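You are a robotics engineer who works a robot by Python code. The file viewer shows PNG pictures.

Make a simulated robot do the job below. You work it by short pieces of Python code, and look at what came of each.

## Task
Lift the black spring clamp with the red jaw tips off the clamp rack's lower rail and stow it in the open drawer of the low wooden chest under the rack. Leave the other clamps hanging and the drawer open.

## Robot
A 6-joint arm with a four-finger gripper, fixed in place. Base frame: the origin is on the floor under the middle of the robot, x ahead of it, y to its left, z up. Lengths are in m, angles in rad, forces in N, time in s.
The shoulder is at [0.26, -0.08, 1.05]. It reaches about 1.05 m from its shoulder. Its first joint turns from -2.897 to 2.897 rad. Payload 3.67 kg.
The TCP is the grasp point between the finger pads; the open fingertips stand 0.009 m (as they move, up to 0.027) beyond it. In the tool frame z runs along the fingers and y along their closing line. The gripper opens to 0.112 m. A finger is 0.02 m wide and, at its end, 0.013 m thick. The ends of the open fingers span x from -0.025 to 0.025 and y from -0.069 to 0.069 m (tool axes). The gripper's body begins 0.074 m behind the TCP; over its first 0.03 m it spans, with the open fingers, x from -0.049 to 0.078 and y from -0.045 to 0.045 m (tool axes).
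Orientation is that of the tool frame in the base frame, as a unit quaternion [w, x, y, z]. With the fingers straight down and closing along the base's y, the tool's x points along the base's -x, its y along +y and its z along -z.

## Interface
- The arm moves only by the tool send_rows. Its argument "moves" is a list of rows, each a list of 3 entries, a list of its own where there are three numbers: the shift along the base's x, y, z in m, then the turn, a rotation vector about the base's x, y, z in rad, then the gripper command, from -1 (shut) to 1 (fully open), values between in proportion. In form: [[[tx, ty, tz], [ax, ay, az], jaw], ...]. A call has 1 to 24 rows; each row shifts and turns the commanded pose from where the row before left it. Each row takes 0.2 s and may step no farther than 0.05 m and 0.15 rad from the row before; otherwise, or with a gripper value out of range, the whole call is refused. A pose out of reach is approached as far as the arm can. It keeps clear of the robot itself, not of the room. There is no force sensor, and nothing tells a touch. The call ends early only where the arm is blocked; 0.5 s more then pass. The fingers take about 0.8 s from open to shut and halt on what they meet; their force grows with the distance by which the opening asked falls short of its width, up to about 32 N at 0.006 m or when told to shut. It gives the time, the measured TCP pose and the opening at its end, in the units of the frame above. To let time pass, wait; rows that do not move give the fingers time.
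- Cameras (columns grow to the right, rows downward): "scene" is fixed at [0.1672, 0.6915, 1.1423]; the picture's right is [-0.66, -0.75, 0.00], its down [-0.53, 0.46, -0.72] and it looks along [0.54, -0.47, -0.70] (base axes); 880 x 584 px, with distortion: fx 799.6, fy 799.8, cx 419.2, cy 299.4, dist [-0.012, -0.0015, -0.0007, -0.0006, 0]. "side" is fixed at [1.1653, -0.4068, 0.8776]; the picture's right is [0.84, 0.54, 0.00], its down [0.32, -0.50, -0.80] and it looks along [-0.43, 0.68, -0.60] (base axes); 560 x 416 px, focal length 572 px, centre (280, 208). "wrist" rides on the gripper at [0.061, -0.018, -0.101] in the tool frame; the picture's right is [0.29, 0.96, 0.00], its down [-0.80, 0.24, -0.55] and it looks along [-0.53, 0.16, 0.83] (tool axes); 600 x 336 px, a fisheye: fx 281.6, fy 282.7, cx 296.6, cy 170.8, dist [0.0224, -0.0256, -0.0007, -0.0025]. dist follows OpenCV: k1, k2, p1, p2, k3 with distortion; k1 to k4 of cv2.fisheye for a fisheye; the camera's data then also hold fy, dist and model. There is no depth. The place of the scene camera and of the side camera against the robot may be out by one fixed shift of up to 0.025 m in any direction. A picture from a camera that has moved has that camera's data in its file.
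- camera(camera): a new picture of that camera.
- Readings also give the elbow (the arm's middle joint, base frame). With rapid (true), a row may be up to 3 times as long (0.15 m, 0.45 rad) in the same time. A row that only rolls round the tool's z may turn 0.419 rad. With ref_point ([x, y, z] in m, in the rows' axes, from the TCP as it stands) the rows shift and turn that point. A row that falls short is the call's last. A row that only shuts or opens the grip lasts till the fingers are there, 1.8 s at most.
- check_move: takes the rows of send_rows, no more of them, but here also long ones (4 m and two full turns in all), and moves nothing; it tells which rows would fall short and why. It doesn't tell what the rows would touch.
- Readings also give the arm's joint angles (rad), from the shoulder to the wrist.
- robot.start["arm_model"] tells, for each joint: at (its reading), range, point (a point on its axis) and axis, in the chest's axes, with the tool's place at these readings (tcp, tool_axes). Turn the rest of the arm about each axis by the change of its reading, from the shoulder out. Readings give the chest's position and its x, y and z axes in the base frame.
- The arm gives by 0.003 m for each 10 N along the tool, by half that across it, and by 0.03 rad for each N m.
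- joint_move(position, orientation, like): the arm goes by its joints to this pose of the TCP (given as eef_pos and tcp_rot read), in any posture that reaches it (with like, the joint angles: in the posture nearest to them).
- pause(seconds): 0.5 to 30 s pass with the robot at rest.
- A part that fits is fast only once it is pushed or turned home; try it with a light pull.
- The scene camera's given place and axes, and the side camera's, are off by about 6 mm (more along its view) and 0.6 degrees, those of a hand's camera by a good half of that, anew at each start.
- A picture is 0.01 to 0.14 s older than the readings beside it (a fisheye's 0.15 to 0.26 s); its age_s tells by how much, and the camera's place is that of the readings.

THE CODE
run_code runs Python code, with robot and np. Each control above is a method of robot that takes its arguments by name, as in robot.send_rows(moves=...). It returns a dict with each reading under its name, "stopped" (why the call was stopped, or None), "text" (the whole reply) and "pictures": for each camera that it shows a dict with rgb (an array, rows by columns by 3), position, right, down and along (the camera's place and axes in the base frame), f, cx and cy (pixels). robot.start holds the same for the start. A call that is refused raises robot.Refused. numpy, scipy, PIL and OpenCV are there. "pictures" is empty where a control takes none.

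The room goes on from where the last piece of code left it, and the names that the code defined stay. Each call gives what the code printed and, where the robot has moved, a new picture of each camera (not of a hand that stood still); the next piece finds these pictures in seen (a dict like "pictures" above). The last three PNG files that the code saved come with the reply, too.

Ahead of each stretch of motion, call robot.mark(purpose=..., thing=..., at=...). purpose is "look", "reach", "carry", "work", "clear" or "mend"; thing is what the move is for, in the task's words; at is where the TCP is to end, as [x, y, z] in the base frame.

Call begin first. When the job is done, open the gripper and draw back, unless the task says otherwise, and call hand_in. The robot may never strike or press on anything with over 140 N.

Request:
begin()

```text
The code runs in /workdir/runs/start0.
time: 0.0
eef_pos: [0.7491, 0.0192, 0.5835]
tcp_rot: [-0.001, -0.001, 1.0, 0.001]
width: 0.1119
joint angles: [-0.337, 1.145, 0.0, 1.859, 0.007, 0.138, 0.33]
elbow: [0.6415, 0.0551, 1.1903]
chest position: [0.261, -0.0003, 1.0496]
chest axes: [[1.0, 0.0004, -0.0017], [-0.0004, 1.0, -0.0001], [0.0017, 0.0001, 1.0]]
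at 0 s; pictures: scene, wrist, side
```

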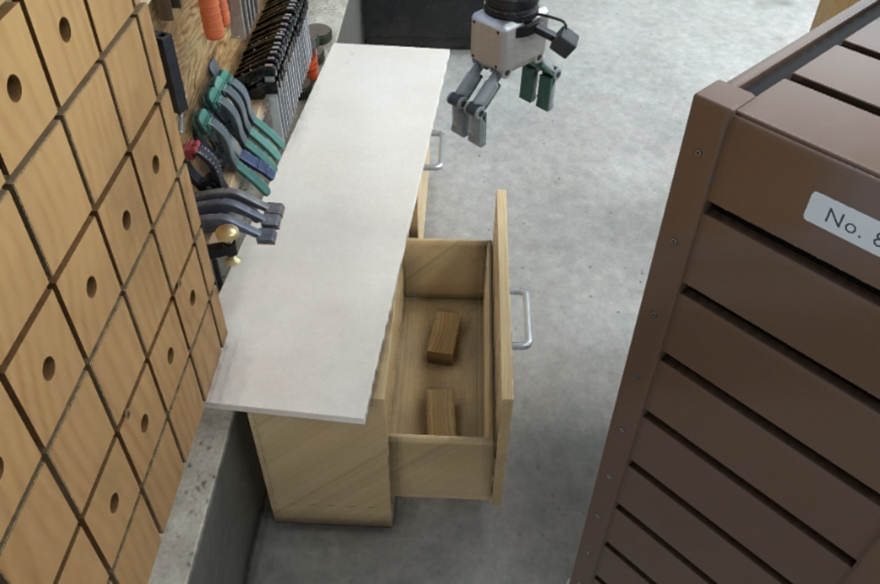

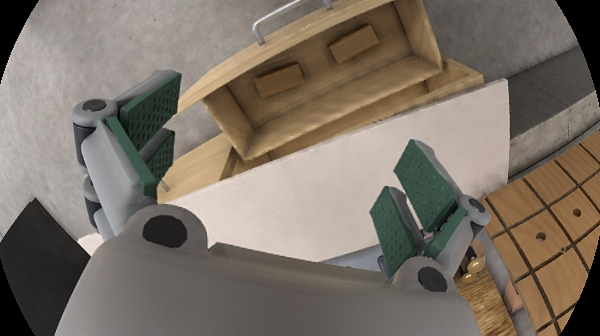

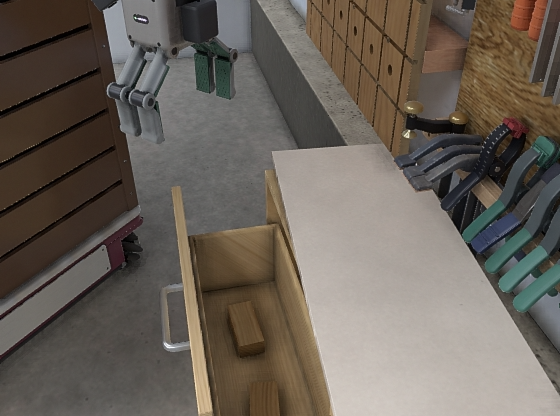

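```python
from PIL import Image
import cv2
S=robot.start
print(S.keys())
print(S['text'])
for k,v in S['pictures'].items():
    print(k,{a:b for a,b in v.items() if a!='rgb'})
print(S['arm_model'])
def crop(p,box,s,name):
    im=Image.fromarray(p['rgb']).crop(box); im=im.resize((int(im.width*s),int(im.height*s)),Image.BICUBIC); im.save(name)
P0=S['pictures']
crop(P0['scene'],(160,30,340,290),4,'a.png')
crop(P0['side'],(380,70,560,330),4,'b.png')
```

```text
dict_keys(['stopped', 'text', 'time', 'eef_pos', 'tcp_rot', 'width', 'joint angles', 'elbow', 'chest position', 'chest axes', 'pictures', 'arm_model'])
time: 0.0
eef_pos: [0.7491, 0.0192, 0.5835]
tcp_rot: [-0.001, -0.001, 1.0, 0.001]
width: 0.1119
joint angles: [-0.337, 1.145, 0.0, 1.859, 0.007, 0.138, 0.33]
elbow: [0.6415, 0.0551, 1.1903]
chest position: [0.261, -0.0003, 1.0496]
chest axes: [[1.0, 0.0004, -0.0017], [-0.0004, 1.0, -0.0001], [0.0017, 0.0001, 1.0]]
scene {'position': array([0.1672, 0.6915, 1.1423]), 'right': array([-0.6586, -0.7525,  0.    ]), 'down': array([-0.5256,  0.46  , -0.7156]), 'along': array([ 0.5385, -0.4713, -0.6985]), 'f': 799.6, 'cx': 419.2, 'cy': 299.4, 'fy': 799.8, 'dist': array([-0.012 , -0.0015, -0.0007, -0.0006,  0.    ]), 'model': 'radial', 'age_s': 0.068}
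wrist {'position': array([ 0.6894, -0.    ,  0.6852]), 'right': array([-2.885e-01,  9.574e-01,  9.000e-04]), 'down': array([0.798 , 0.24  , 0.5529]), 'along': array([ 0.5291,  0.1603, -0.8332]), 'f': 281.6, 'cx': 296.6, 'cy': 170.8, 'fy': 282.7, 'dist': array([ 0.0224, -0.0256, -0.0007, -0.0025]), 'model': 'fisheye', 'age_s': 0.181}
side {'position': array([ 1.1653, -0.4068,  0.8776]), 'right': array([0.8439, 0.5366, 0.    ]), 'down': array([ 0.3206, -0.5042, -0.8019]), 'along': array([-0.4303,  0.6767, -0.5974]), 'f': 571.5, 'cx': 280.0, 'cy': 208.0, 'age_s': 0.075}
{'at': [-0.33755, 1.14424, 0.0, 1.85895, 0.00628, 0.13771, 0.33057], 'range': [[-2.86234, 2.86234], [-1.46608, 2.05949], [0.0, 0.0], [0.03491, 2.56563], [-2.86234, 2.86234], [-2.00713, 2.00713], [-3.00197, 3.00197]], 'point': [[-0.0016, -0.0801, -0.1488], [-0.0018, -0.0801, 0.0012], [0.1073, -0.0418, 0.054], [0.3778, 0.0531, 0.1409], [0.4311, 0.0718, 0.0273], [0.4872, 0.0183, -0.2259], [0.4874, 0.0184, -0.2959]], 'axis': [[0.0017, 0.0001, -1.0], [-0.3311, 0.9436, -0.0005], [0.0, 0.0, 0.0], [-0.3311, 0.9436, -0.0005], [0.1319, 0.0458, -0.9902], [-0.3252, 0.9457, 0.0004], [0.0022, 0.0012, -1.0]], 'slides': [False, False, False, False, False, False, False], 'tcp': [0.4878, 0.0186, -0.4624], 'tool_axes': [[-1.0, -0.0006, -0.0022], [-0.0006, 1.0, 0.0012], [0.0022, 0.0012, -1.0]]}
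at 0 s; pictures: a.png, b.png
```

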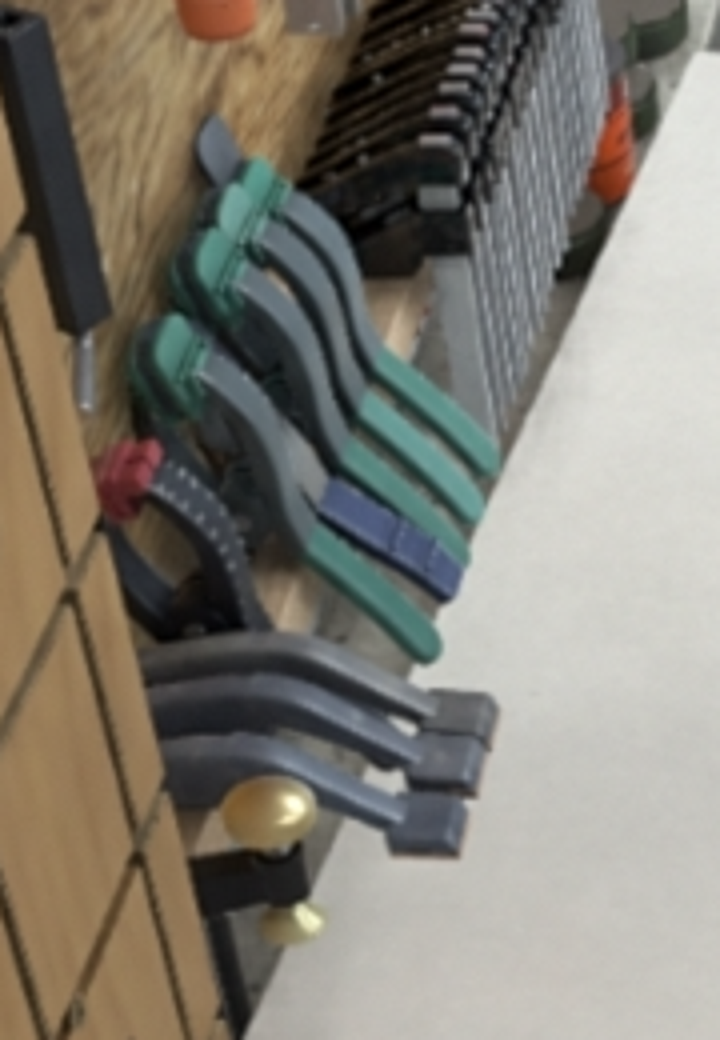

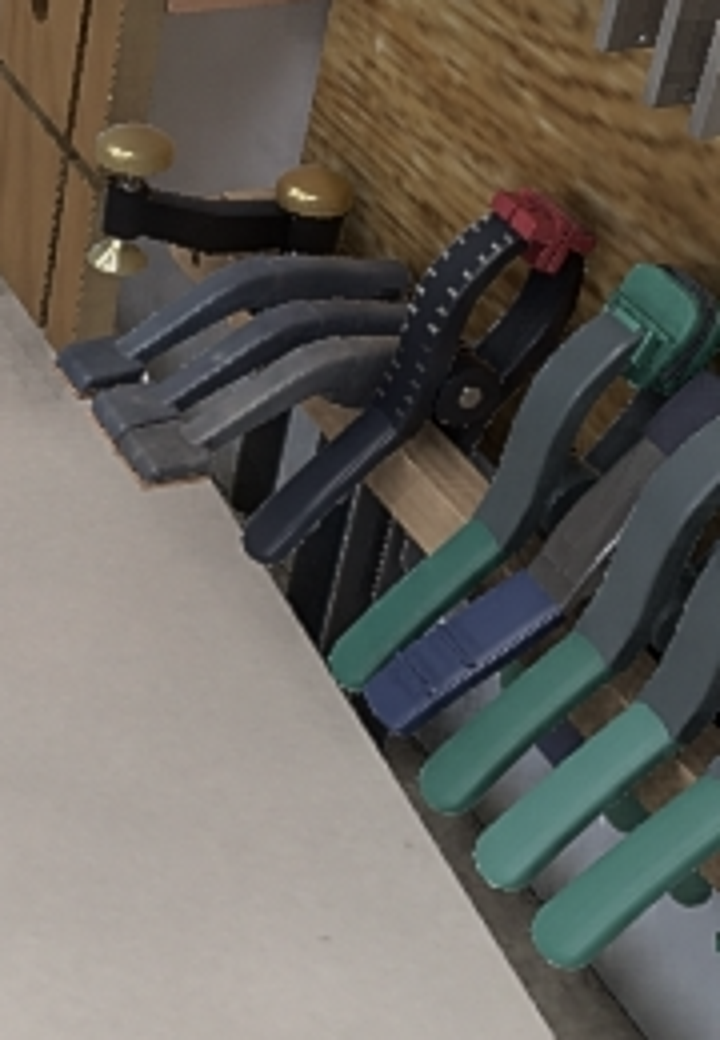

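```python
def ray(p,u,v):
    fx=p['f'];fy=p.get('fy',fx)
    K=np.array([[fx,0,p['cx']],[0,fy,p['cy']],[0,0,1.]])
    pt=np.array([[[u,v]]],float)
    m=p.get('model')
    if m=='fisheye': x,y=cv2.fisheye.undistortPoints(pt,K,np.array(p['dist'],float))[0,0]
    elif m=='radial': x,y=cv2.undistortPoints(pt,K,np.array(p['dist'],float))[0,0]
    else: x,y=(u-p['cx'])/fx,(v-p['cy'])/fy
    d=x*np.array(p['right'])+y*np.array(p['down'])+np.array(p['along'])
    return np.array(p['position'],float),d/np.linalg.norm(d)
def proj(p,X):
    X=np.atleast_2d(np.array(X,float))-p['position']
    c=np.stack([X@p['right'],X@p['down'],X@p['along']],1)
    fx=p['f'];fy=p.get('fy',fx);m=p.get('model')
    if m=='fisheye':
        r=np.hypot(c[:,0],c[:,1]);th=np.arctan2(r,c[:,2]);k=p['dist']
        td=th*(1+k[0]*th**2+k[1]*th**4+k[2]*th**6+k[3]*th**8)
        return np.stack([fx*td*c[:,0]/r+p['cx'],fy*td*c[:,1]/r+p['cy']],1)
    K=np.array([[fx,0,p['cx']],[0,fy,p['cy']],[0,0,1.]])
    d=np.array(p['dist'],float) if m=='radial' else np.zeros(5)
    return cv2.projectPoints(c,np.zeros(3),np.zeros(3),K,d)[0][:,0]
def tri(*obs):
    A=np.zeros((3,3));b=np.zeros(3);R=[]
    for p,u,v in obs:
        o,d=ray(p,u,v);M=np.eye(3)-np.outer(d,d);A+=M;b+=M@o;R.append((o,M))
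    X=np.linalg.solve(A,b)
    return X.round(4),[round(float(np.linalg.norm(M@(X-o))),4) for o,M in R]
def onz(p,u,v,z):
    o,d=ray(p,u,v);return (o+d*(z-o[2])/d[2]).round(4)
sc,sd,wr=P0['scene'],P0['side'],P0['wrist']
print('red',tri((sc,160+130/4,30+478/4),(sd,380+540/4,70+230/4)))
print('knob',tri((sc,160+270/4,30+808/4),(sd,380+135/4,70+150/4)))
print('green handle end',tri((sc,160+425/4,30+648/4),(sd,380+348/4,70+675/4)))
print('green top',tri((sc,160+170/4,30+345/4),(sd,380+650/4,70+290/4)))
print('top corner near scene front',tri((sc,365,419),(sd,273,151),(wr,507,78)))
print('top corner near scene back',tri((sc,205,403),(sd,384,144)))
print('drawer front top left',tri((sc,507,400),(sd,176,187)))
crop(sc,(340,160,560,540),3,'a.png')
crop(sd,(130,120,400,416),3,'b.png')
crop(wr,(0,0,600,336),2,'c.png')
```

```text
red (array([1.0716, 0.3121, 0.5201]), [0.0025, 0.0025])
knob (array([0.9207, 0.354 , 0.49  ]), [0.0027, 0.0027])
green handle end (array([1.0659, 0.212 , 0.4011]), [0.0043, 0.0043])
green top (array([1.1134, 0.2676, 0.5338]), [0.0042, 0.0042])
top corner near scene front (array([0.668 , 0.3381, 0.3338]), [0.005, 0.0088, 0.0134])
top corner near scene back (array([0.8299, 0.4784, 0.3349]), [0.0025, 0.0025])
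drawer front top left (array([0.5832, 0.1765, 0.323 ]), [0.0006, 0.0006])
at 0 s; pictures: a.png, b.png, c.png
```

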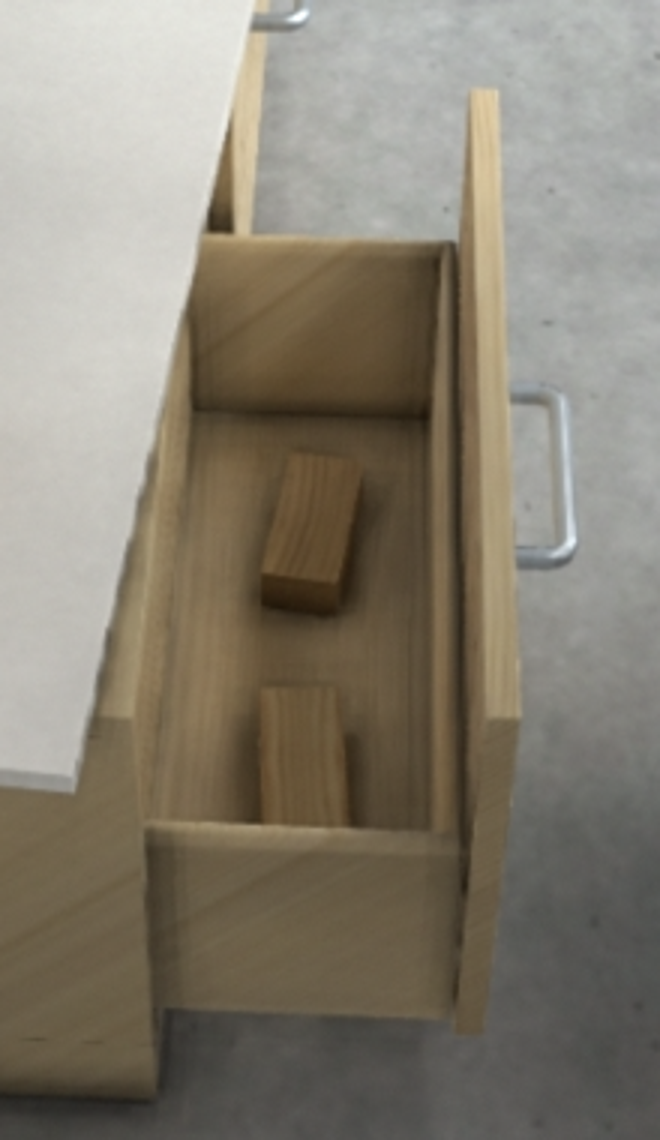

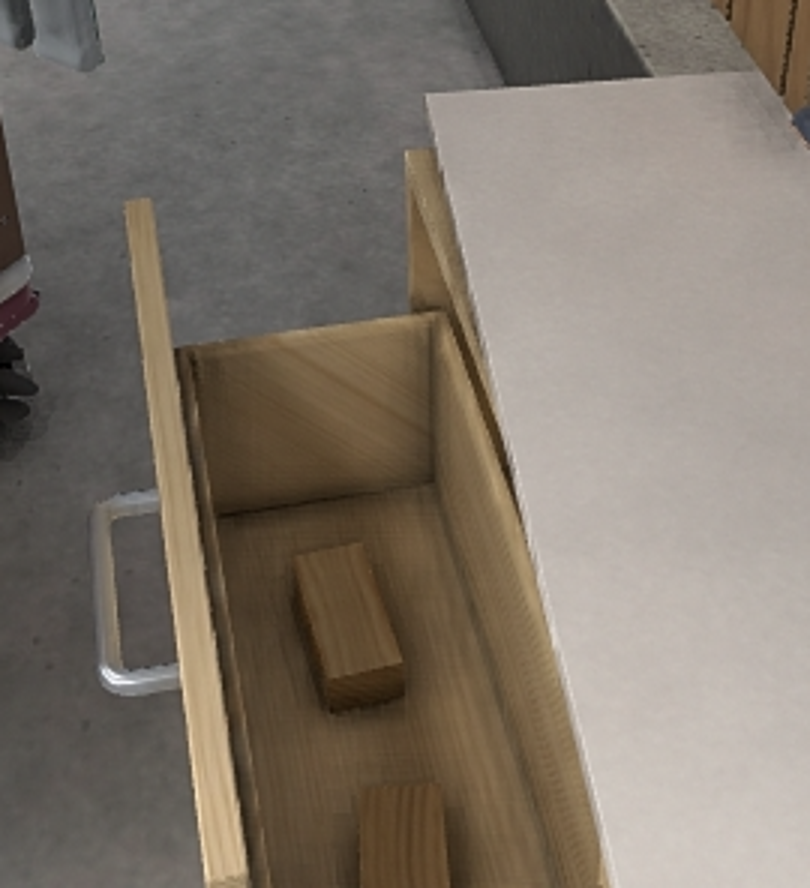

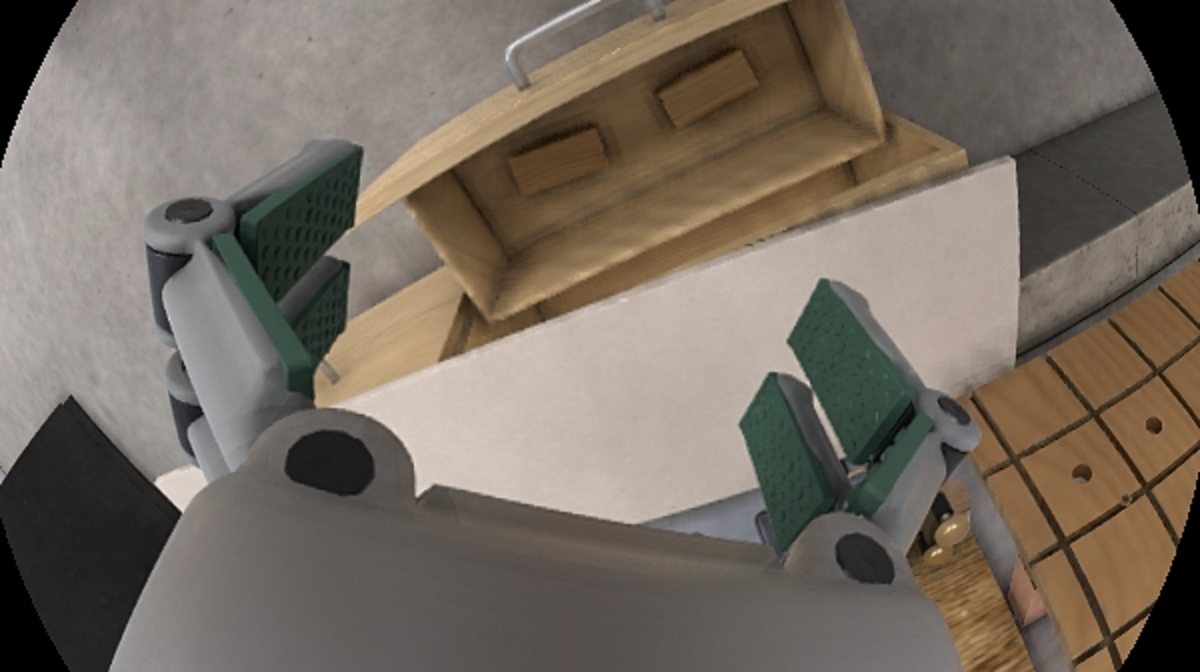

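```python
from scipy.spatial.transform import Rotation as Rot
from PIL import ImageDraw
def Rq(q): return Rot.from_quat([q[1],q[2],q[3],q[0]])
def over(p,box,s,name,pts=(),lines=(),gamma=1.0):
    a=(255*(p['rgb']/255.)**gamma).astype(np.uint8)
    im=Image.fromarray(a).crop(box); im=im.resize((int(im.width*s),int(im.height*s)),Image.BICUBIC)
    d=ImageDraw.Draw(im)
    f=lambda uv:((uv[0]-box[0]+.5)*s-.5,(uv[1]-box[1]+.5)*s-.5)
    for X in pts:
        x,y=f(proj(p,X)[0]); d.ellipse((x-2.5,y-2.5,x+2.5,y+2.5),fill=(255,0,255))
    for L in lines:
        L=np.array(L,float);Q=np.concatenate([np.linspace(L[i],L[i+1],12) for i in range(len(L)-1)])
        d.line([f(uv) for uv in proj(p,Q)],fill=(0,255,255),width=1)
    im.save(name)
R0=Rq(S['tcp_rot']).as_matrix();T0=np.array(S['eef_pos'])
tips=[T0+R0@np.array([x,y,0.009]) for x in(-.025,-.005,.005,.025) for y in(-.069,-.056,.056,.069)]
over(sc,(430,0,600,160),6,'a.png',tips,gamma=.7)
over(sd,(90,0,250,160),6,'b.png',tips,gamma=.7)
over(wr,(60,50,500,300),2.5,'c.png',tips,gamma=.7)
```

```text
at 0 s; pictures: a.png, b.png, c.png
```

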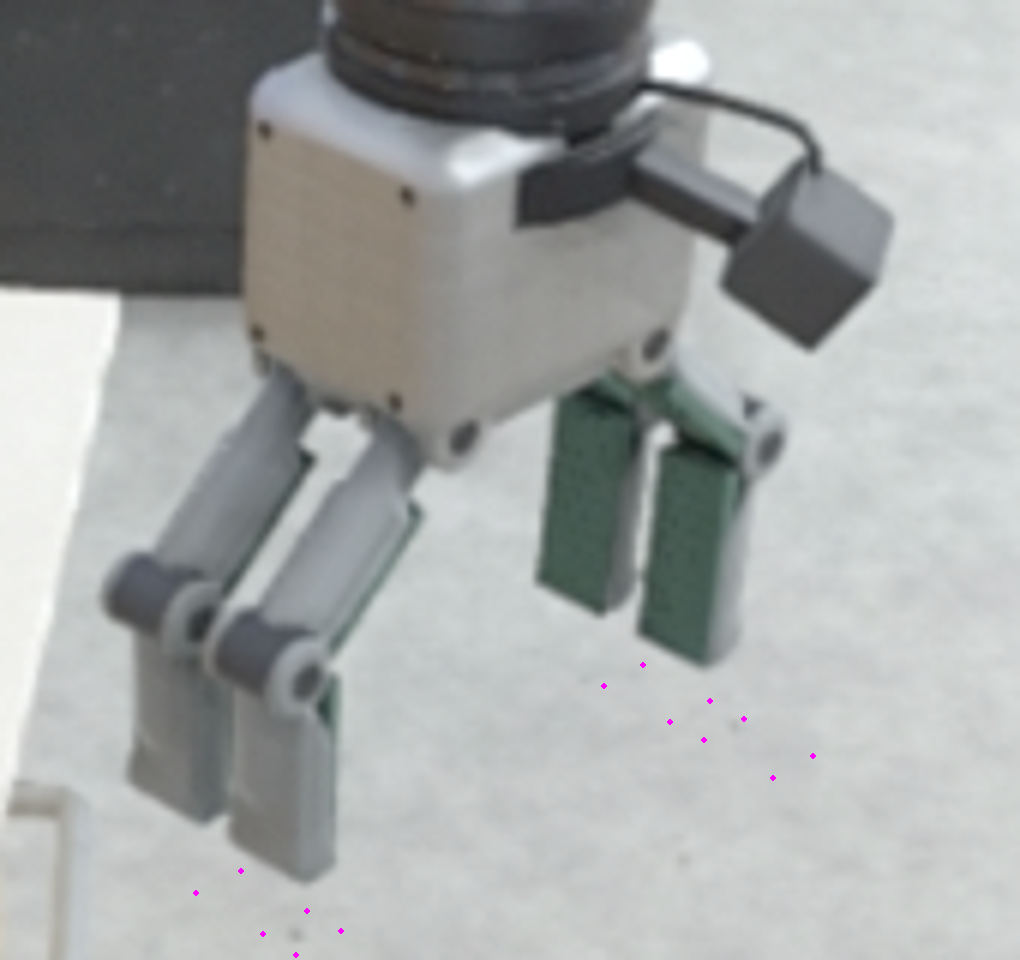

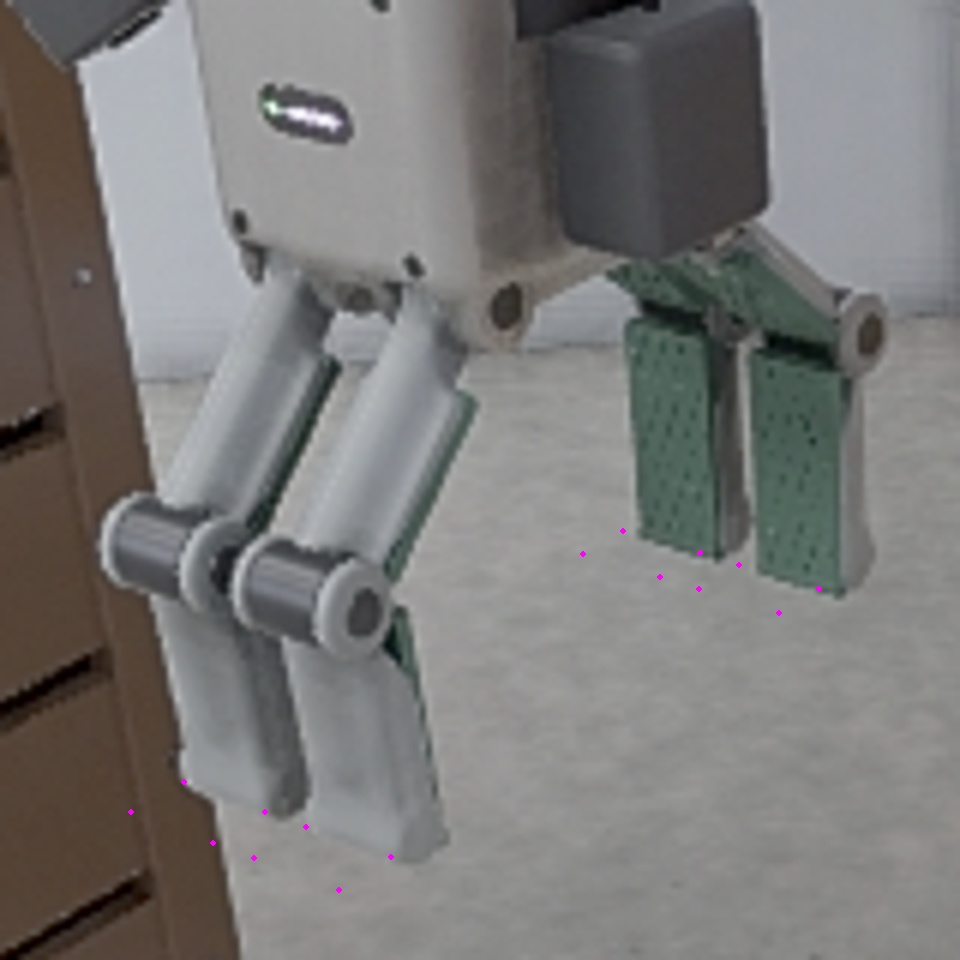

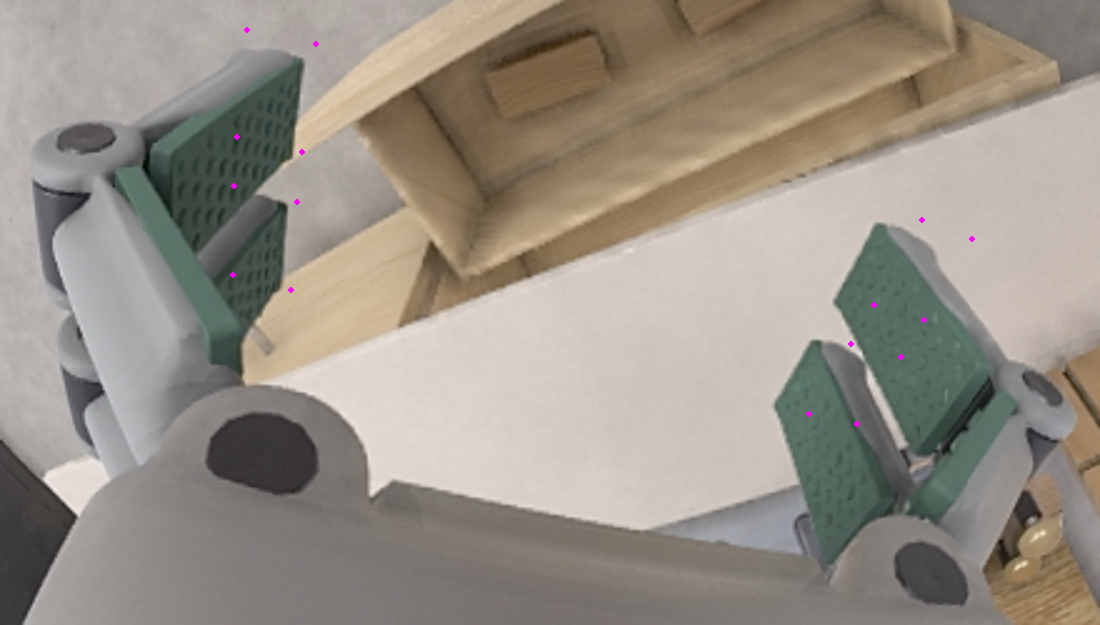

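```python
over(sc,(380,225,540,455),5,'a.png',gamma=.7)
over(sd,(150,170,340,416),4.5,'b.png',gamma=.7)
over(wr,(180,0,520,180),4,'c.png',gamma=.7)
```

```text
at 0 s; pictures: a.png, b.png, c.png
```

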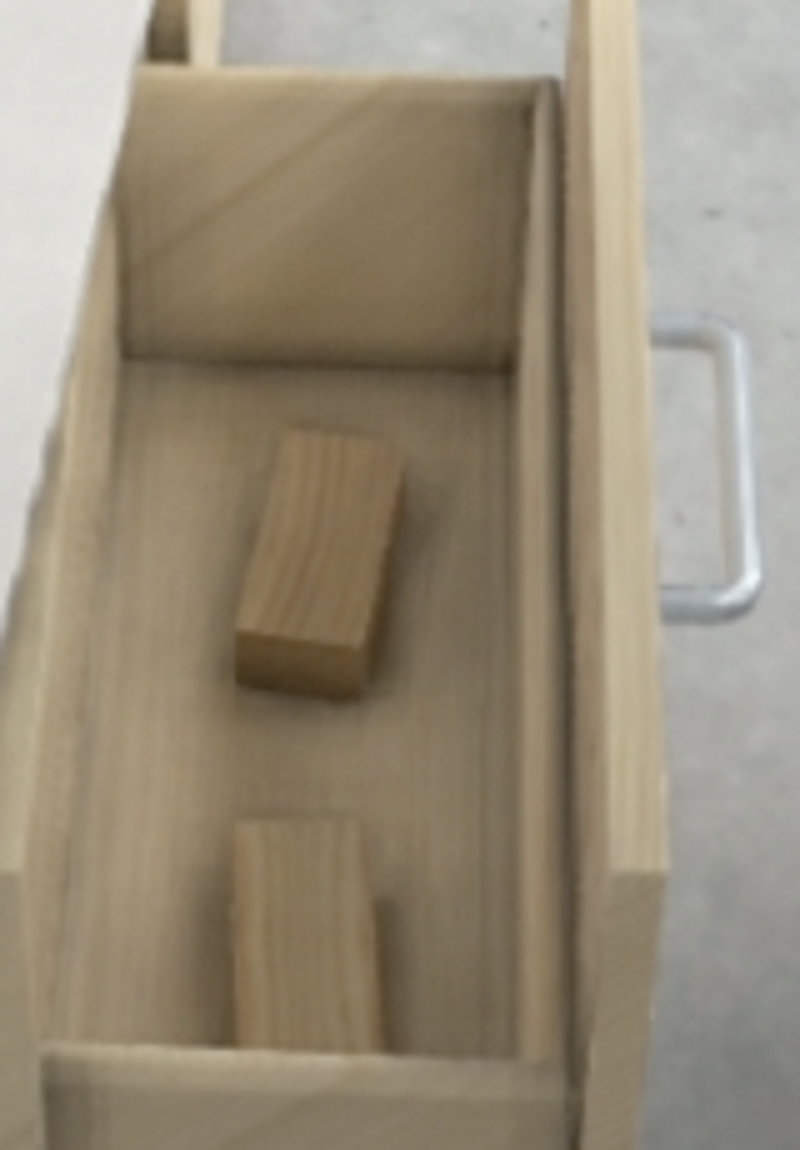

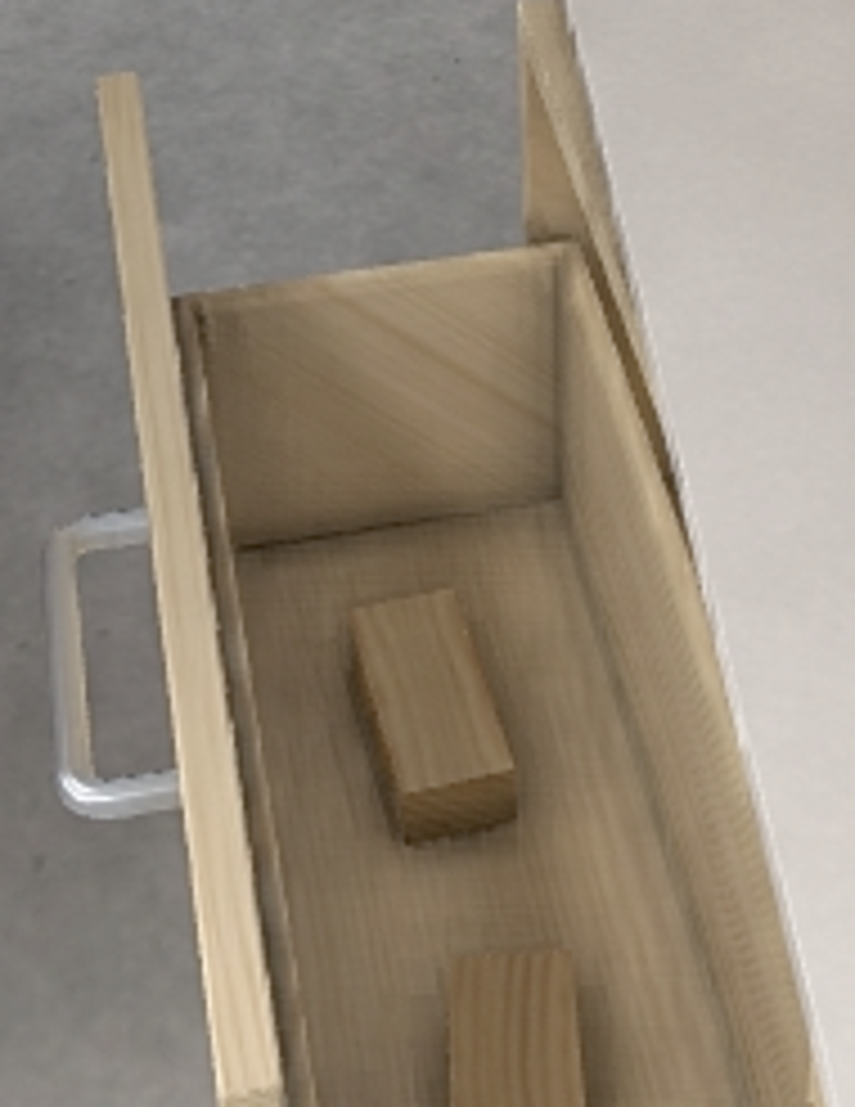

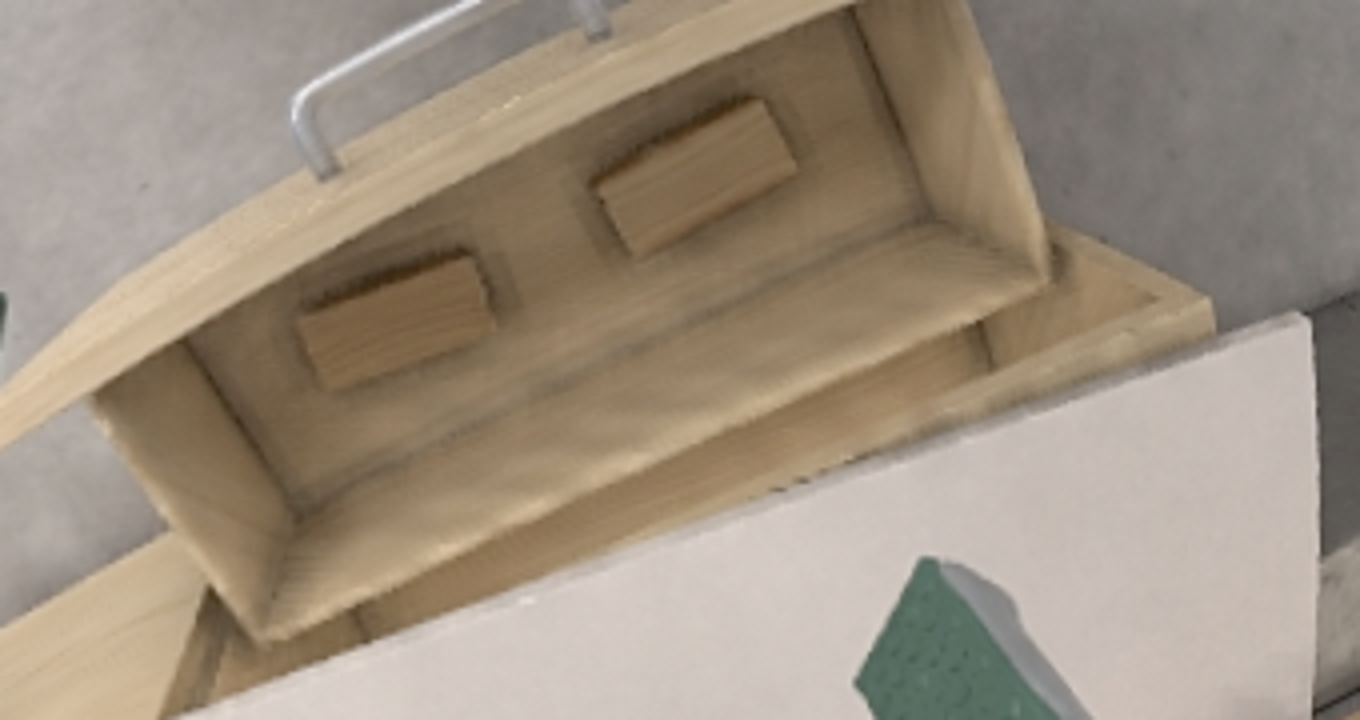

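```python
over(sc,(170,120,290,270),8,'a.png',gamma=.55)
over(sd,(420,105,550,230),8,'b.png',gamma=.55)
```

```text
at 0 s; pictures: a.png, b.png
```

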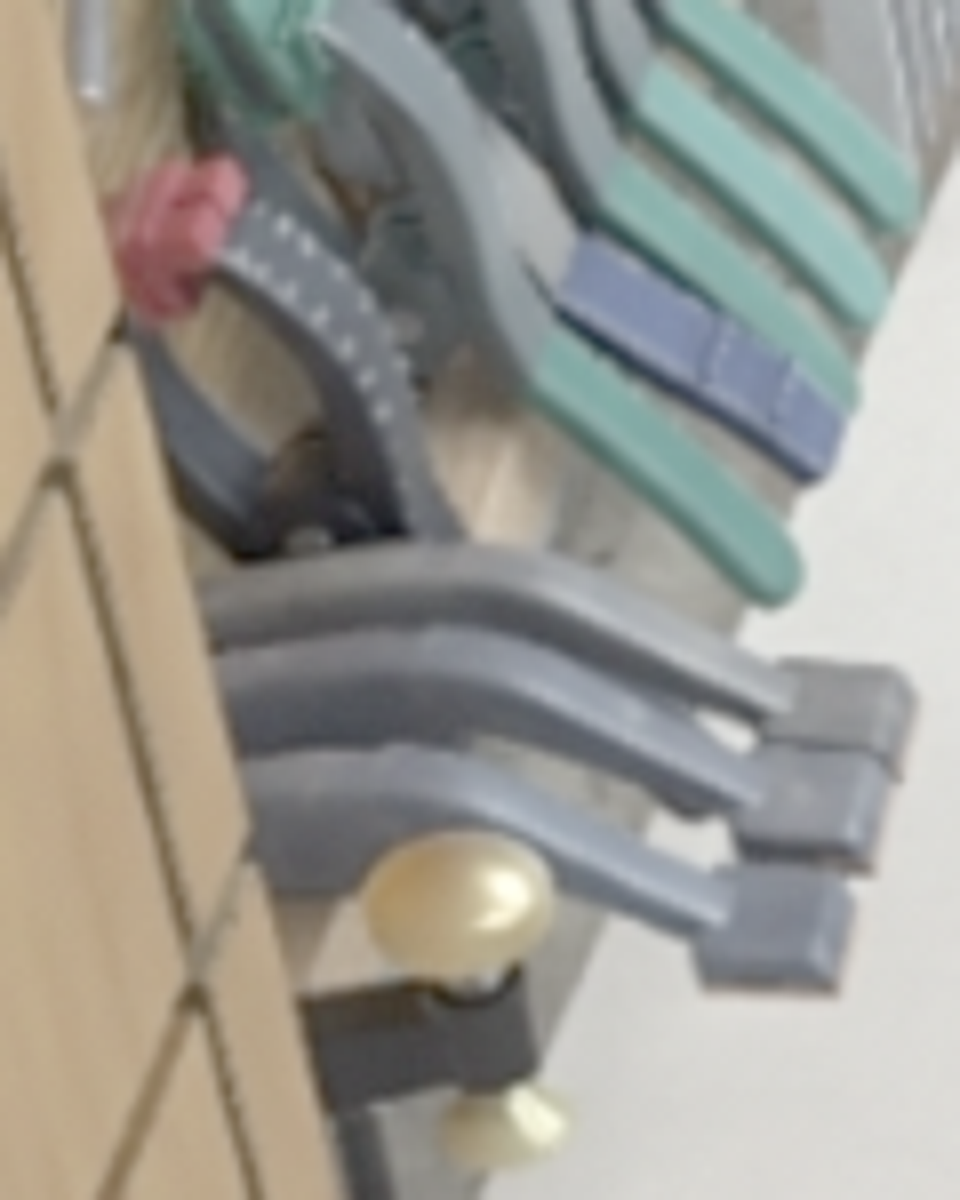

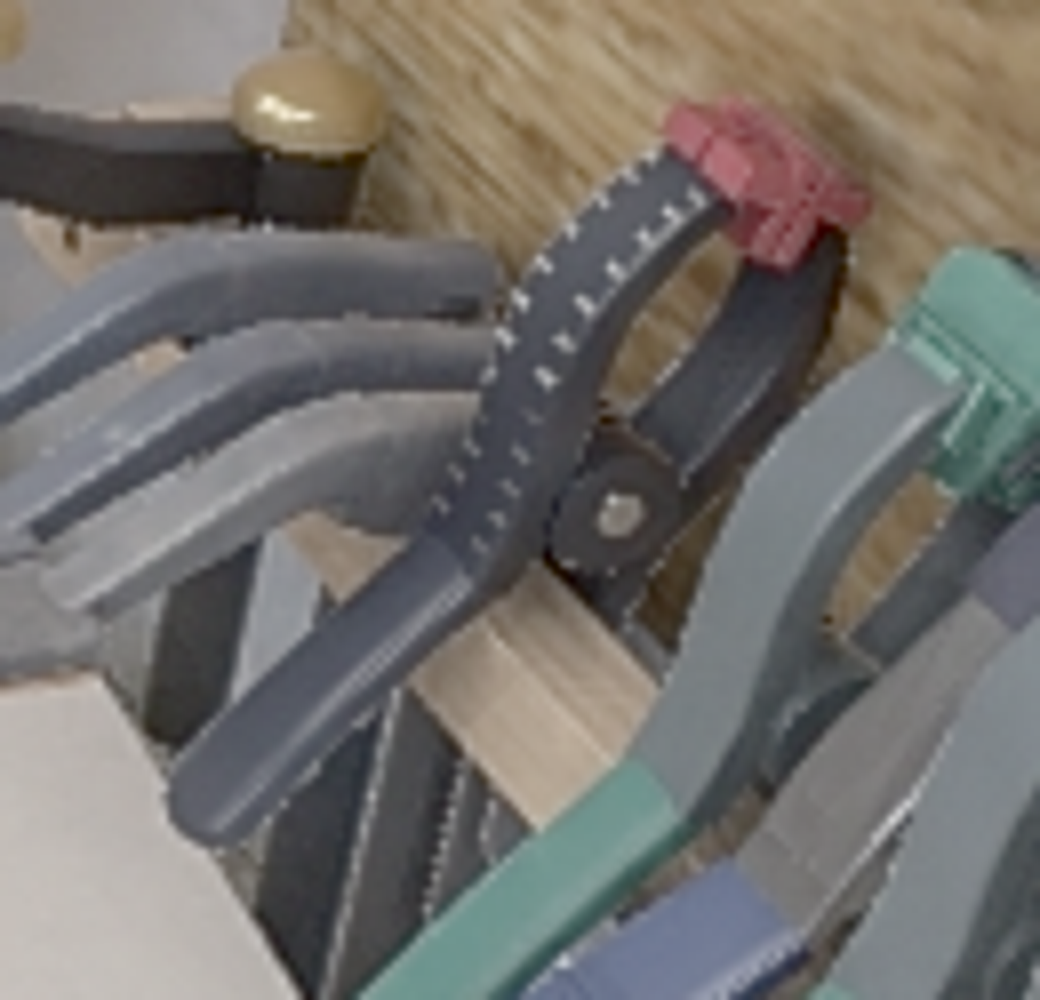

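```python
from scipy.optimize import least_squares
def U(x0,y0,s): return lambda x,y:(x0+(x+.5)/s-.5,y0+(y+.5)/s-.5)
gA=U(430,0,6);gB=U(90,0,6);gC=U(60,50,2.5)
known=[('sc',gA(538,580),(-.025,-.056)),('sc',gA(603,614),(-.005,-.056)),('sc',gA(638,633),(.005,-.056)),('sc',gA(706,667),(.025,-.056)),('sc',gA(305,887),(.025,.069)),('sc',gA(128,782),(-.025,.069)),('sc',gA(337,865),(.025,.056)),
('sd',gB(640,540),(.025,.056)),('sd',gB(720,560),(.005,.056)),('sd',gB(759,574),(-.005,.056)),('sd',gB(842,597),(-.025,.056)),('sd',gB(449,838),(-.025,-.056)),('sd',gB(403,866),(-.025,-.069)),('sd',gB(178,780),(.025,-.069)),
('w0',gC(303,58),(.025,-.056)),('w0',gC(287,205),(-.005,-.056)),('w0',gC(880,224),(.025,.056)),('w0',gC(834,301),(.005,.056)),('w0',gC(813,341),(-.005,.056)),('w0',gC(775,406),(-.025,.056))]
known=[(c,uv,T0+R0@np.array([x,y,.009])) for c,uv,(x,y) in known]
A=U(380,225,5);B=U(150,170,4.5);C=U(180,0,4);A3=U(340,160,3);B3=U(130,120,3);C2=U(0,0,2);A8=U(170,120,8);B8=U(420,105,8);A4=U(160,30,4);B4=U(380,70,4)
pts={
'slab':{'sc':A3(76,778),'sd':B3(427,94),'w0':C(1312,320)},
'df_no':{'sc':A(668,872),'sd':B(96,75)},'df_ni':{'sc':A(610,870),'sd':B(136,72)},
'df_fo':{'sc':A3(498,90),'sd':B(220,1098)},'df_fi':{'sc':A3(471,90),'sd':B(280,1092)},
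'b1_ff':{'sc':A(358,819),'sd':B(400,793),'w0':C(597,188)},'b1_fb':{'sc':A(236,821),'sd':B(515,768),'w0':C(635,258)},
'b1_nf':{'sd':B(354,607),'w0':C(760,98)},'b1_nb':{'sd':B(453,589),'w0':C(799,168)},
'b2_nf':{'sc':A(363,645),'sd':B(455,954),'w0':C(473,256)},'b2_nb':{'sc':A(236,630),'sd':B(572,950),'w0':C(496,328)},
'b2_ff':{'sc':A(404,440),'w0':C(299,318)},'b2_fb':{'sc':A(286,428),'w0':C(326,393)},
'floor_nb':{'sd':B(562,497),'w0':C(930,218)},'floor_fb':{'sc':A(122,358),'w0':C(297,515)},
'body':{'sc':A(22,870),'sd':B3(405,152),'w0':C(1212,298)},
'knob':{'sc':A8(457,905),'sd':B4(135,151),'w0':gC(1022,570)},
'knob2':{'sc':A8(505,1125),'sd':B4(117,260),'w0':gC(1040,538)},
'red':{'sc':A8(178,225),'sd':B8(768,170)},
'gh':{'sc':A8(770,575),'sd':B4(350,672)},
'gjoin':{'sc':A8(545,360),'sd':B8(650,778)},
}
del pts['knob']['w0'];del pts['knob2']['w0']
base={'sc':sc,'sd':sd,'w0':wr}
def adj(p,dt,dr):
    q=dict(p);R=Rot.from_rotvec(dr).as_matrix()
    q['position']=np.array(p['position'])+dt
    for k in('right','down','along'):q[k]=R@np.array(p[k])
    return q
def adjw(p,dt,dr):
    M=np.stack([p['right'],p['down'],p['along']],1)
    return adj(p,M@dt,M@dr)
def cams(x):
    o={}
    for k,p in base.items():
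        if k.startswith('sc'):o[k]=adj(p,x[0:3]+x[3:6],x[6:9])
        elif k.startswith('sd'):o[k]=adj(p,x[0:3]+x[9:12],x[12:15])
        else:o[k]=adjw(p,x[15:18],x[18:21])
    return o
def BA(verbose=True):
    names=list(pts)
    X0=np.array([tri(*[(base[c],*uv) for c,uv in pts[n].items()])[0] for n in names])
    sig=np.array([.015]*3+[.004]*3+[.006]*3+[.004]*3+[.006]*3+[.002]*3+[.004]*3)
    def res(x):
        c=cams(x);r=[x[:21]/sig]
        for k,uv,X in known:r.append((proj(c[k],X)[0]-uv)/(1.5 if k[0]=='w' else 1.0))
        for i,n in enumerate(names):
            for k,uv in pts[n].items():r.append((proj(c[k],x[21+3*i:24+3*i])[0]-uv)/.6)
        return np.concatenate(r)
    s=least_squares(res,np.r_[np.zeros(21),X0.ravel()],loss='soft_l1',x_scale=.01)
    c=cams(s.x);W={n:s.x[21+3*i:24+3*i] for i,n in enumerate(names)}
    if verbose:
        print(s.x[:21].reshape(-1,3).round(4),s.cost)
        for n in names:print(n,W[n].round(4),{k:(proj(c[k],W[n])[0]-uv).round(1).tolist() for k,uv in pts[n].items()})
        print([(k,(proj(c[k],X)[0]-uv).round(1).tolist()) for k,uv,X in known])
    return s.x[:21],c,W
xc,cm,W=BA()
d=W['df_no']-W['df_fo'];print(np.degrees(np.arctan2(d[1],d[0])),np.linalg.norm(d))
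```

```text
[[-0.0122 -0.0004 -0.0129]
 [-0.0008  0.0005 -0.0021]
 [ 0.0071 -0.0021 -0.0111]
 [ 0.0002 -0.0005  0.0012]
 [ 0.0033  0.0063  0.0018]
 [ 0.0038  0.0004 -0.0073]
 [ 0.0001  0.0126 -0.0016]] 28.688026743454394
slab [0.6514 0.345  0.3299] {'sc': [-0.8, -0.2], 'sd': [-0.8, 0.1], 'w0': [0.0, -0.3]}
df_no [0.5565 0.1761 0.3148] {'sc': [0.2, 0.0], 'sd': [0.3, -0.0]}
df_ni [0.5673 0.1863 0.3142] {'sc': [0.2, 0.0], 'sd': [0.2, -0.0]}
df_fo [ 0.8756 -0.1432  0.3116] {'sc': [0.0, 0.0], 'sd': [0.0, -0.0]}
df_fi [ 0.8866 -0.1333  0.3105] {'sc': [0.3, 0.0], 'sd': [0.2, -0.0]}
b1_ff [0.7461 0.0982 0.0997] {'sc': [0.9, -0.1], 'sd': [1.5, 0.0], 'w0': [0.2, -0.1]}
b1_fb [0.7742 0.1297 0.0998] {'sc': [-0.3, -0.3], 'sd': [-0.1, 0.2], 'w0': [0.3, -0.6]}
b1_nf [0.6727 0.1617 0.1031] {'sd': [-0.6, 0.2], 'w0': [0.3, 0.7]}
b1_nb [0.6989 0.1956 0.0989] {'sd': [-0.2, 0.1], 'w0': [0.1, 0.2]}
b2_nf [0.8019 0.0472 0.1002] {'sc': [-0.9, 0.2], 'sd': [-1.0, -0.1], 'w0': [-0.5, 0.3]}
b2_nb [0.8366 0.0724 0.0984] {'sc': [-0.0, 0.0], 'sd': [-0.3, 0.1], 'w0': [0.2, 0.4]}
b2_ff [ 0.8595 -0.0306  0.1041] {'sc': [0.4, 0.1], 'w0': [0.1, 0.5]}
b2_fb [ 0.8974 -0.0069  0.0985] {'sc': [-0.1, -0.1], 'w0': [-0.0, -0.2]}
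floor_nb [0.6949 0.2854 0.0773] {'sd': [0.2, -0.1], 'w0': [-0.2, -0.3]}
floor_fb [ 0.9877 -0.0056  0.0697] {'sc': [-0.3, -0.2], 'w0': [-0.1, -0.5]}
body [0.6667 0.3007 0.3181] {'sc': [-0.0, 0.0], 'sd': [0.2, -0.3], 'w0': [-0.3, -0.3]}
knob [0.9017 0.3552 0.4798] {'sc': [0.2, 0.1], 'sd': [0.2, -0.1]}
knob2 [0.9013 0.3555 0.4334] {'sc': [0.4, 0.2], 'sd': [0.5, -0.2]}
red [1.0542 0.3098 0.5121] {'sc': [-0.6, -0.4], 'sd': [-0.5, 0.3]}
gh [1.047  0.2116 0.3913] {'sc': [0.8, 0.3], 'sd': [0.6, -0.2]}
gjoin [1.0711 0.2384 0.4415] {'sc': [-0.1, -0.1], 'sd': [-0.1, 0.1]}
[('sc', [-0.2, -0.0]), ('sc', [0.1, 0.1]), ('sc', [-0.1, -0.1]), ('sc', [0.1, 0.2]), ('sc', [-1.3, 0.1]), ('sc', [0.0, 1.1]), ('sc', [0.9, -0.2]), ('sd', [-0.2, -0.7]), ('sd', [-0.4, -0.2]), ('sd', [-0.2, -0.6]), ('sd', [-0.4, -0.5]), ('sd', [0.4, -0.0]), ('sd', [-0.6, 0.7]), ('sd', [1.3, 2.3]), ('w0', [-0.0, -0.3]), ('w0', [-0.5, 0.1]), ('w0', [-0.1, -0.7]), ('w0', [0.6, 1.1]), ('w0', [0.5, -0.0]), ('w0', [-0.2, 1.0])]
134.99287790779582 0.4513866783466957
at 0 s; pictures: none, as the robot has not moved
```

```python
N=np.array([1,1,0])/2**.5;Aa=np.array([-1,1,0])/2**.5;Z=np.array([0,0,1.])
M=np.stack([N,Aa,Z],1)
toR=lambda X:(np.array(X)@M).round(4); toB=lambda r:M@np.array(r,float)
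for n in W:print(n,toR(W[n]))
SC,SD=cm['sc'],cm['sd']
def onp(p,uv,ax,val):
    o,d=ray(p,*uv);o=o@M;d=d@M;return (o+d*(val-o[ax])/d[ax]).round(4)
def t2(a,b):
    X,e=tri((SC,*a),(SD,*b));return toR(X),e
print('pivot (two sides)',t2(A8(308,541),B8(620,514)))
print('arm top +a',t2(A8(218,262),B8(664,146)))
print('arm top -a',t2(A8(250,195),B8(725,205)))
print('green top',t2(A4(170,340),B4(655,285)))
print('grey pad 3',t2(A8(845,700),B4(165,450)))
print('grey pad 1',t2(A8(780,915),B4(100,362)))
ac=toR(W['red'])[1]
for nm,uv,da in[('pivot',(620,514),-.012),('handle end',(205,830),0),('handle/arm join',(445,550),0),('front arm',(530,350),0),('front arm',(590,255),0),('front arm top',(690,175),0),('rear arm side',(835,260),-.009),('rear arm side',(800,350),-.009),('rear arm side',(700,480),-.009),('red top',(770,140),0),('red low',(775,268),-.013)]:
    print(nm,onp(SD,B8(*uv),1,ac+da))
print('pivot sc',onp(SC,A8(308,541),1,ac+.012))
print('cams',toR(SC['position']),toR(SD['position']),'tcp',toR(T0),'shoulder',toR([.26,-.08,1.05]))
```

```text
slab [ 0.7045 -0.2166  0.3299]
df_no [ 0.518  -0.269   0.3148]
df_ni [ 0.5329 -0.2694  0.3142]
df_fo [ 0.5179 -0.7204  0.3116]
df_fi [ 0.5326 -0.7212  0.3105]
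b1_ff [ 0.597  -0.4582  0.0997]
b1_fb [ 0.6391 -0.4557  0.0998]
b1_nf [ 0.59   -0.3613  0.1031]
b1_nb [ 0.6325 -0.3559  0.0989]
b2_nf [ 0.6004 -0.5337  0.1002]
b2_nb [ 0.6428 -0.5404  0.0984]
b2_ff [ 0.5861 -0.6294  0.1041]
b2_fb [ 0.6297 -0.6394  0.0985]
floor_nb [ 0.6932 -0.2896  0.0773]
floor_fb [ 0.6944 -0.7024  0.0697]
body [ 0.6841 -0.2588  0.3181]
knob [ 0.8888 -0.3864  0.4798]
knob2 [ 0.8887 -0.3859  0.4334]
red [ 0.9645 -0.5263  0.5121]
gh [ 0.8899 -0.5907  0.3913]
gjoin [ 0.926  -0.5888  0.4415]
pivot (two sides) (array([ 0.9545, -0.5251,  0.447 ]), [0.0011, 0.0011])
arm top +a (array([ 0.9537, -0.5144,  0.5122]), [0.0, 0.0])
arm top -a (array([ 0.9531, -0.5345,  0.5122]), [0.0002, 0.0002])
green top (array([ 0.9621, -0.588 ,  0.5252]), [0.0003, 0.0003])
grey pad 3 (array([ 0.8559, -0.5064,  0.4284]), [0.0002, 0.0002])
grey pad 1 (array([ 0.8563, -0.4475,  0.4283]), [0.0, 0.0])
pivot [ 0.9457 -0.5383  0.4571]
handle end [ 0.8888 -0.5263  0.3925]
handle/arm join [ 0.9228 -0.5263  0.4457]
front arm [ 0.9298 -0.5263  0.4837]
front arm [ 0.9366 -0.5263  0.5005]
front arm top [ 0.9512 -0.5263  0.5134]
rear arm side [ 0.9753 -0.5353  0.4997]
rear arm side [ 0.9735 -0.5353  0.4831]
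rear arm side [ 0.9614 -0.5353  0.4597]
red top [ 0.9641 -0.5263  0.5182]
red low [ 0.9615 -0.5393  0.5022]
pivot sc [ 0.9494 -0.5143  0.4543]
cams [0.598  0.3801 1.1274] [ 0.5271 -1.1038  0.8659] tcp [ 0.5433 -0.5161  0.5835] shoulder [ 0.1273 -0.2404  1.05  ]
at 0 s; pictures: none, as the robot has not moved
```

```python
am=S['arm_model'];CP=np.array(S['chest position']);CA=np.array(S['chest axes']).T
q0=np.array(am['at']);PT=np.array(am['point']);AX=np.array(am['axis']);RG=np.array(am['range'])
def fk(q,allp=False):
    R=np.eye(3);t=np.zeros(3);P=[]
    for i in range(7):
        P.append(CP+CA@(R@PT[i]+t))
        if i==2:continue
        Ri=Rot.from_rotvec(AX[i]/np.linalg.norm(AX[i])*(q[i]-q0[i])).as_matrix()
        t=t+R@(PT[i]-Ri@PT[i]);R=R@Ri
    p=CP+CA@(R@np.array(am['tcp'])+t);Rt=CA@R@np.array(am['tool_axes']).T
    return (p,Rt,P) if allp else (p,Rt)
off=T0-fk(q0)[0];print(off)
idx=[0,1,3,4,5,6]
def ik(p,R,qs):
    def r(x):
        q=np.zeros(7);q[idx]=x;pp,RR=fk(q)
        return np.r_[pp-p,.3*Rot.from_matrix(RR@R.T).as_rotvec()]
    s=least_squares(r,np.clip(np.array(qs)[idx],RG[idx,0]+1e-4,RG[idx,1]-1e-4),bounds=(RG[idx,0],RG[idx,1]))
    q=np.zeros(7);q[idx]=s.x;return q,np.linalg.norm(s.fun)
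def ori(th,yaw=0,):
    th=np.radians(th)
    zt=np.sin(th)*N-np.cos(th)*Z;y=Aa;x=np.cross(y,zt)
    return Rot.from_rotvec(Z*np.radians(yaw)).as_matrix()@np.stack([x,y,zt],1)
def rows_to(p0,Ra,p1,Rb,g):
    return [[(np.array(p1)-p0).tolist(),Rot.from_matrix(Rb@Ra.T).as_rotvec().tolist(),g]]
for th in(40,50,57,65):
  for n_ in(.93,.94,.95):
    p=toB([n_,-.525,.497]);q=q0
    for s in np.linspace(0,1,8)[1:]:
        Ri=(Rot.from_rotvec(s*Rot.from_matrix(ori(th)@R0.T).as_rotvec())).as_matrix()@R0
        q,e=ik(T0+s*(p-T0),Ri,q)
    c=robot.check_move(moves=rows_to(T0,R0,p,ori(th),0))
    print(th,n_,q.round(2),round(e,4),c['text'][:260])
over(sc,(130,0,340,200),5,'a.png',gamma=.7)
over(sd,(400,0,560,200),5,'b.png',gamma=.7)
```

```text
[ 0.00109352  0.00075112 -0.00286888]
40 0.93 [-0.46  1.91  0.    0.22  0.56  0.4  -0.78] 0.0 every row is in reach
40 0.94 [-0.47  1.96  0.    0.11  0.48  0.44 -0.69] 0.0062 would fall short: row 1 (row 1: the arm is stretched; short by 0.006 m and 0.017 rad; another posture of the arm reaches the last pose)
40 0.95 [-0.47  1.96  0.    0.11  0.47  0.43 -0.67] 0.0138 would fall short: row 1 (row 1: the arm is stretched; short by 0.015 m and 0.035 rad; no clear posture reaches the last pose from here)
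50 0.93 [-0.39  1.86  0.    0.33  1.23  0.32 -1.48] 0.0 every row is in reach
50 0.94 [-0.42  1.94  0.    0.18  1.    0.34 -1.22] 0.0 every row is in reach
50 0.95 [-0.43  2.    0.    0.06  0.85  0.35 -1.04] 0.0058 would fall short: row 1 (row 1: joint 3 at its end (1 is at the shoulder); short by 0.005 m and 0.017 rad; another posture of the arm reaches the last pose)
57 0.93 [-0.43  1.83  0.    0.76 -0.66 -0.5   0.39] 0.0 every row is in reach
57 0.94 [-0.43  1.87  0.    0.67 -0.71 -0.47  0.45] 0.0 every row is in reach
57 0.95 [-0.43  1.92  0.    0.57 -0.79 -0.42  0.54] 0.0 would fall short: row 1 (row 1: the arm is stretched; short by 0.005 m and 0.017 rad; another posture of the arm reaches the last pose)
65 0.93 [-0.42  1.9   0.    0.69 -0.57 -0.63  0.32] 0.0 every row is in reach
65 0.94 [-0.43  1.94  0.    0.59 -0.61 -0.59  0.37] 0.0 every row is in reach
65 0.95 [-0.43  2.01  0.    0.44 -0.69 -0.52  0.46] 0.0 would fall short: row 1 (row 1: joint 2, 3 at its end (1 is at the shoulder); short by 0.006 m and 0.017 rad; another posture of the arm reaches the last pose)
at 0 s; pictures: scene, wrist, side, a.png, b.png
```

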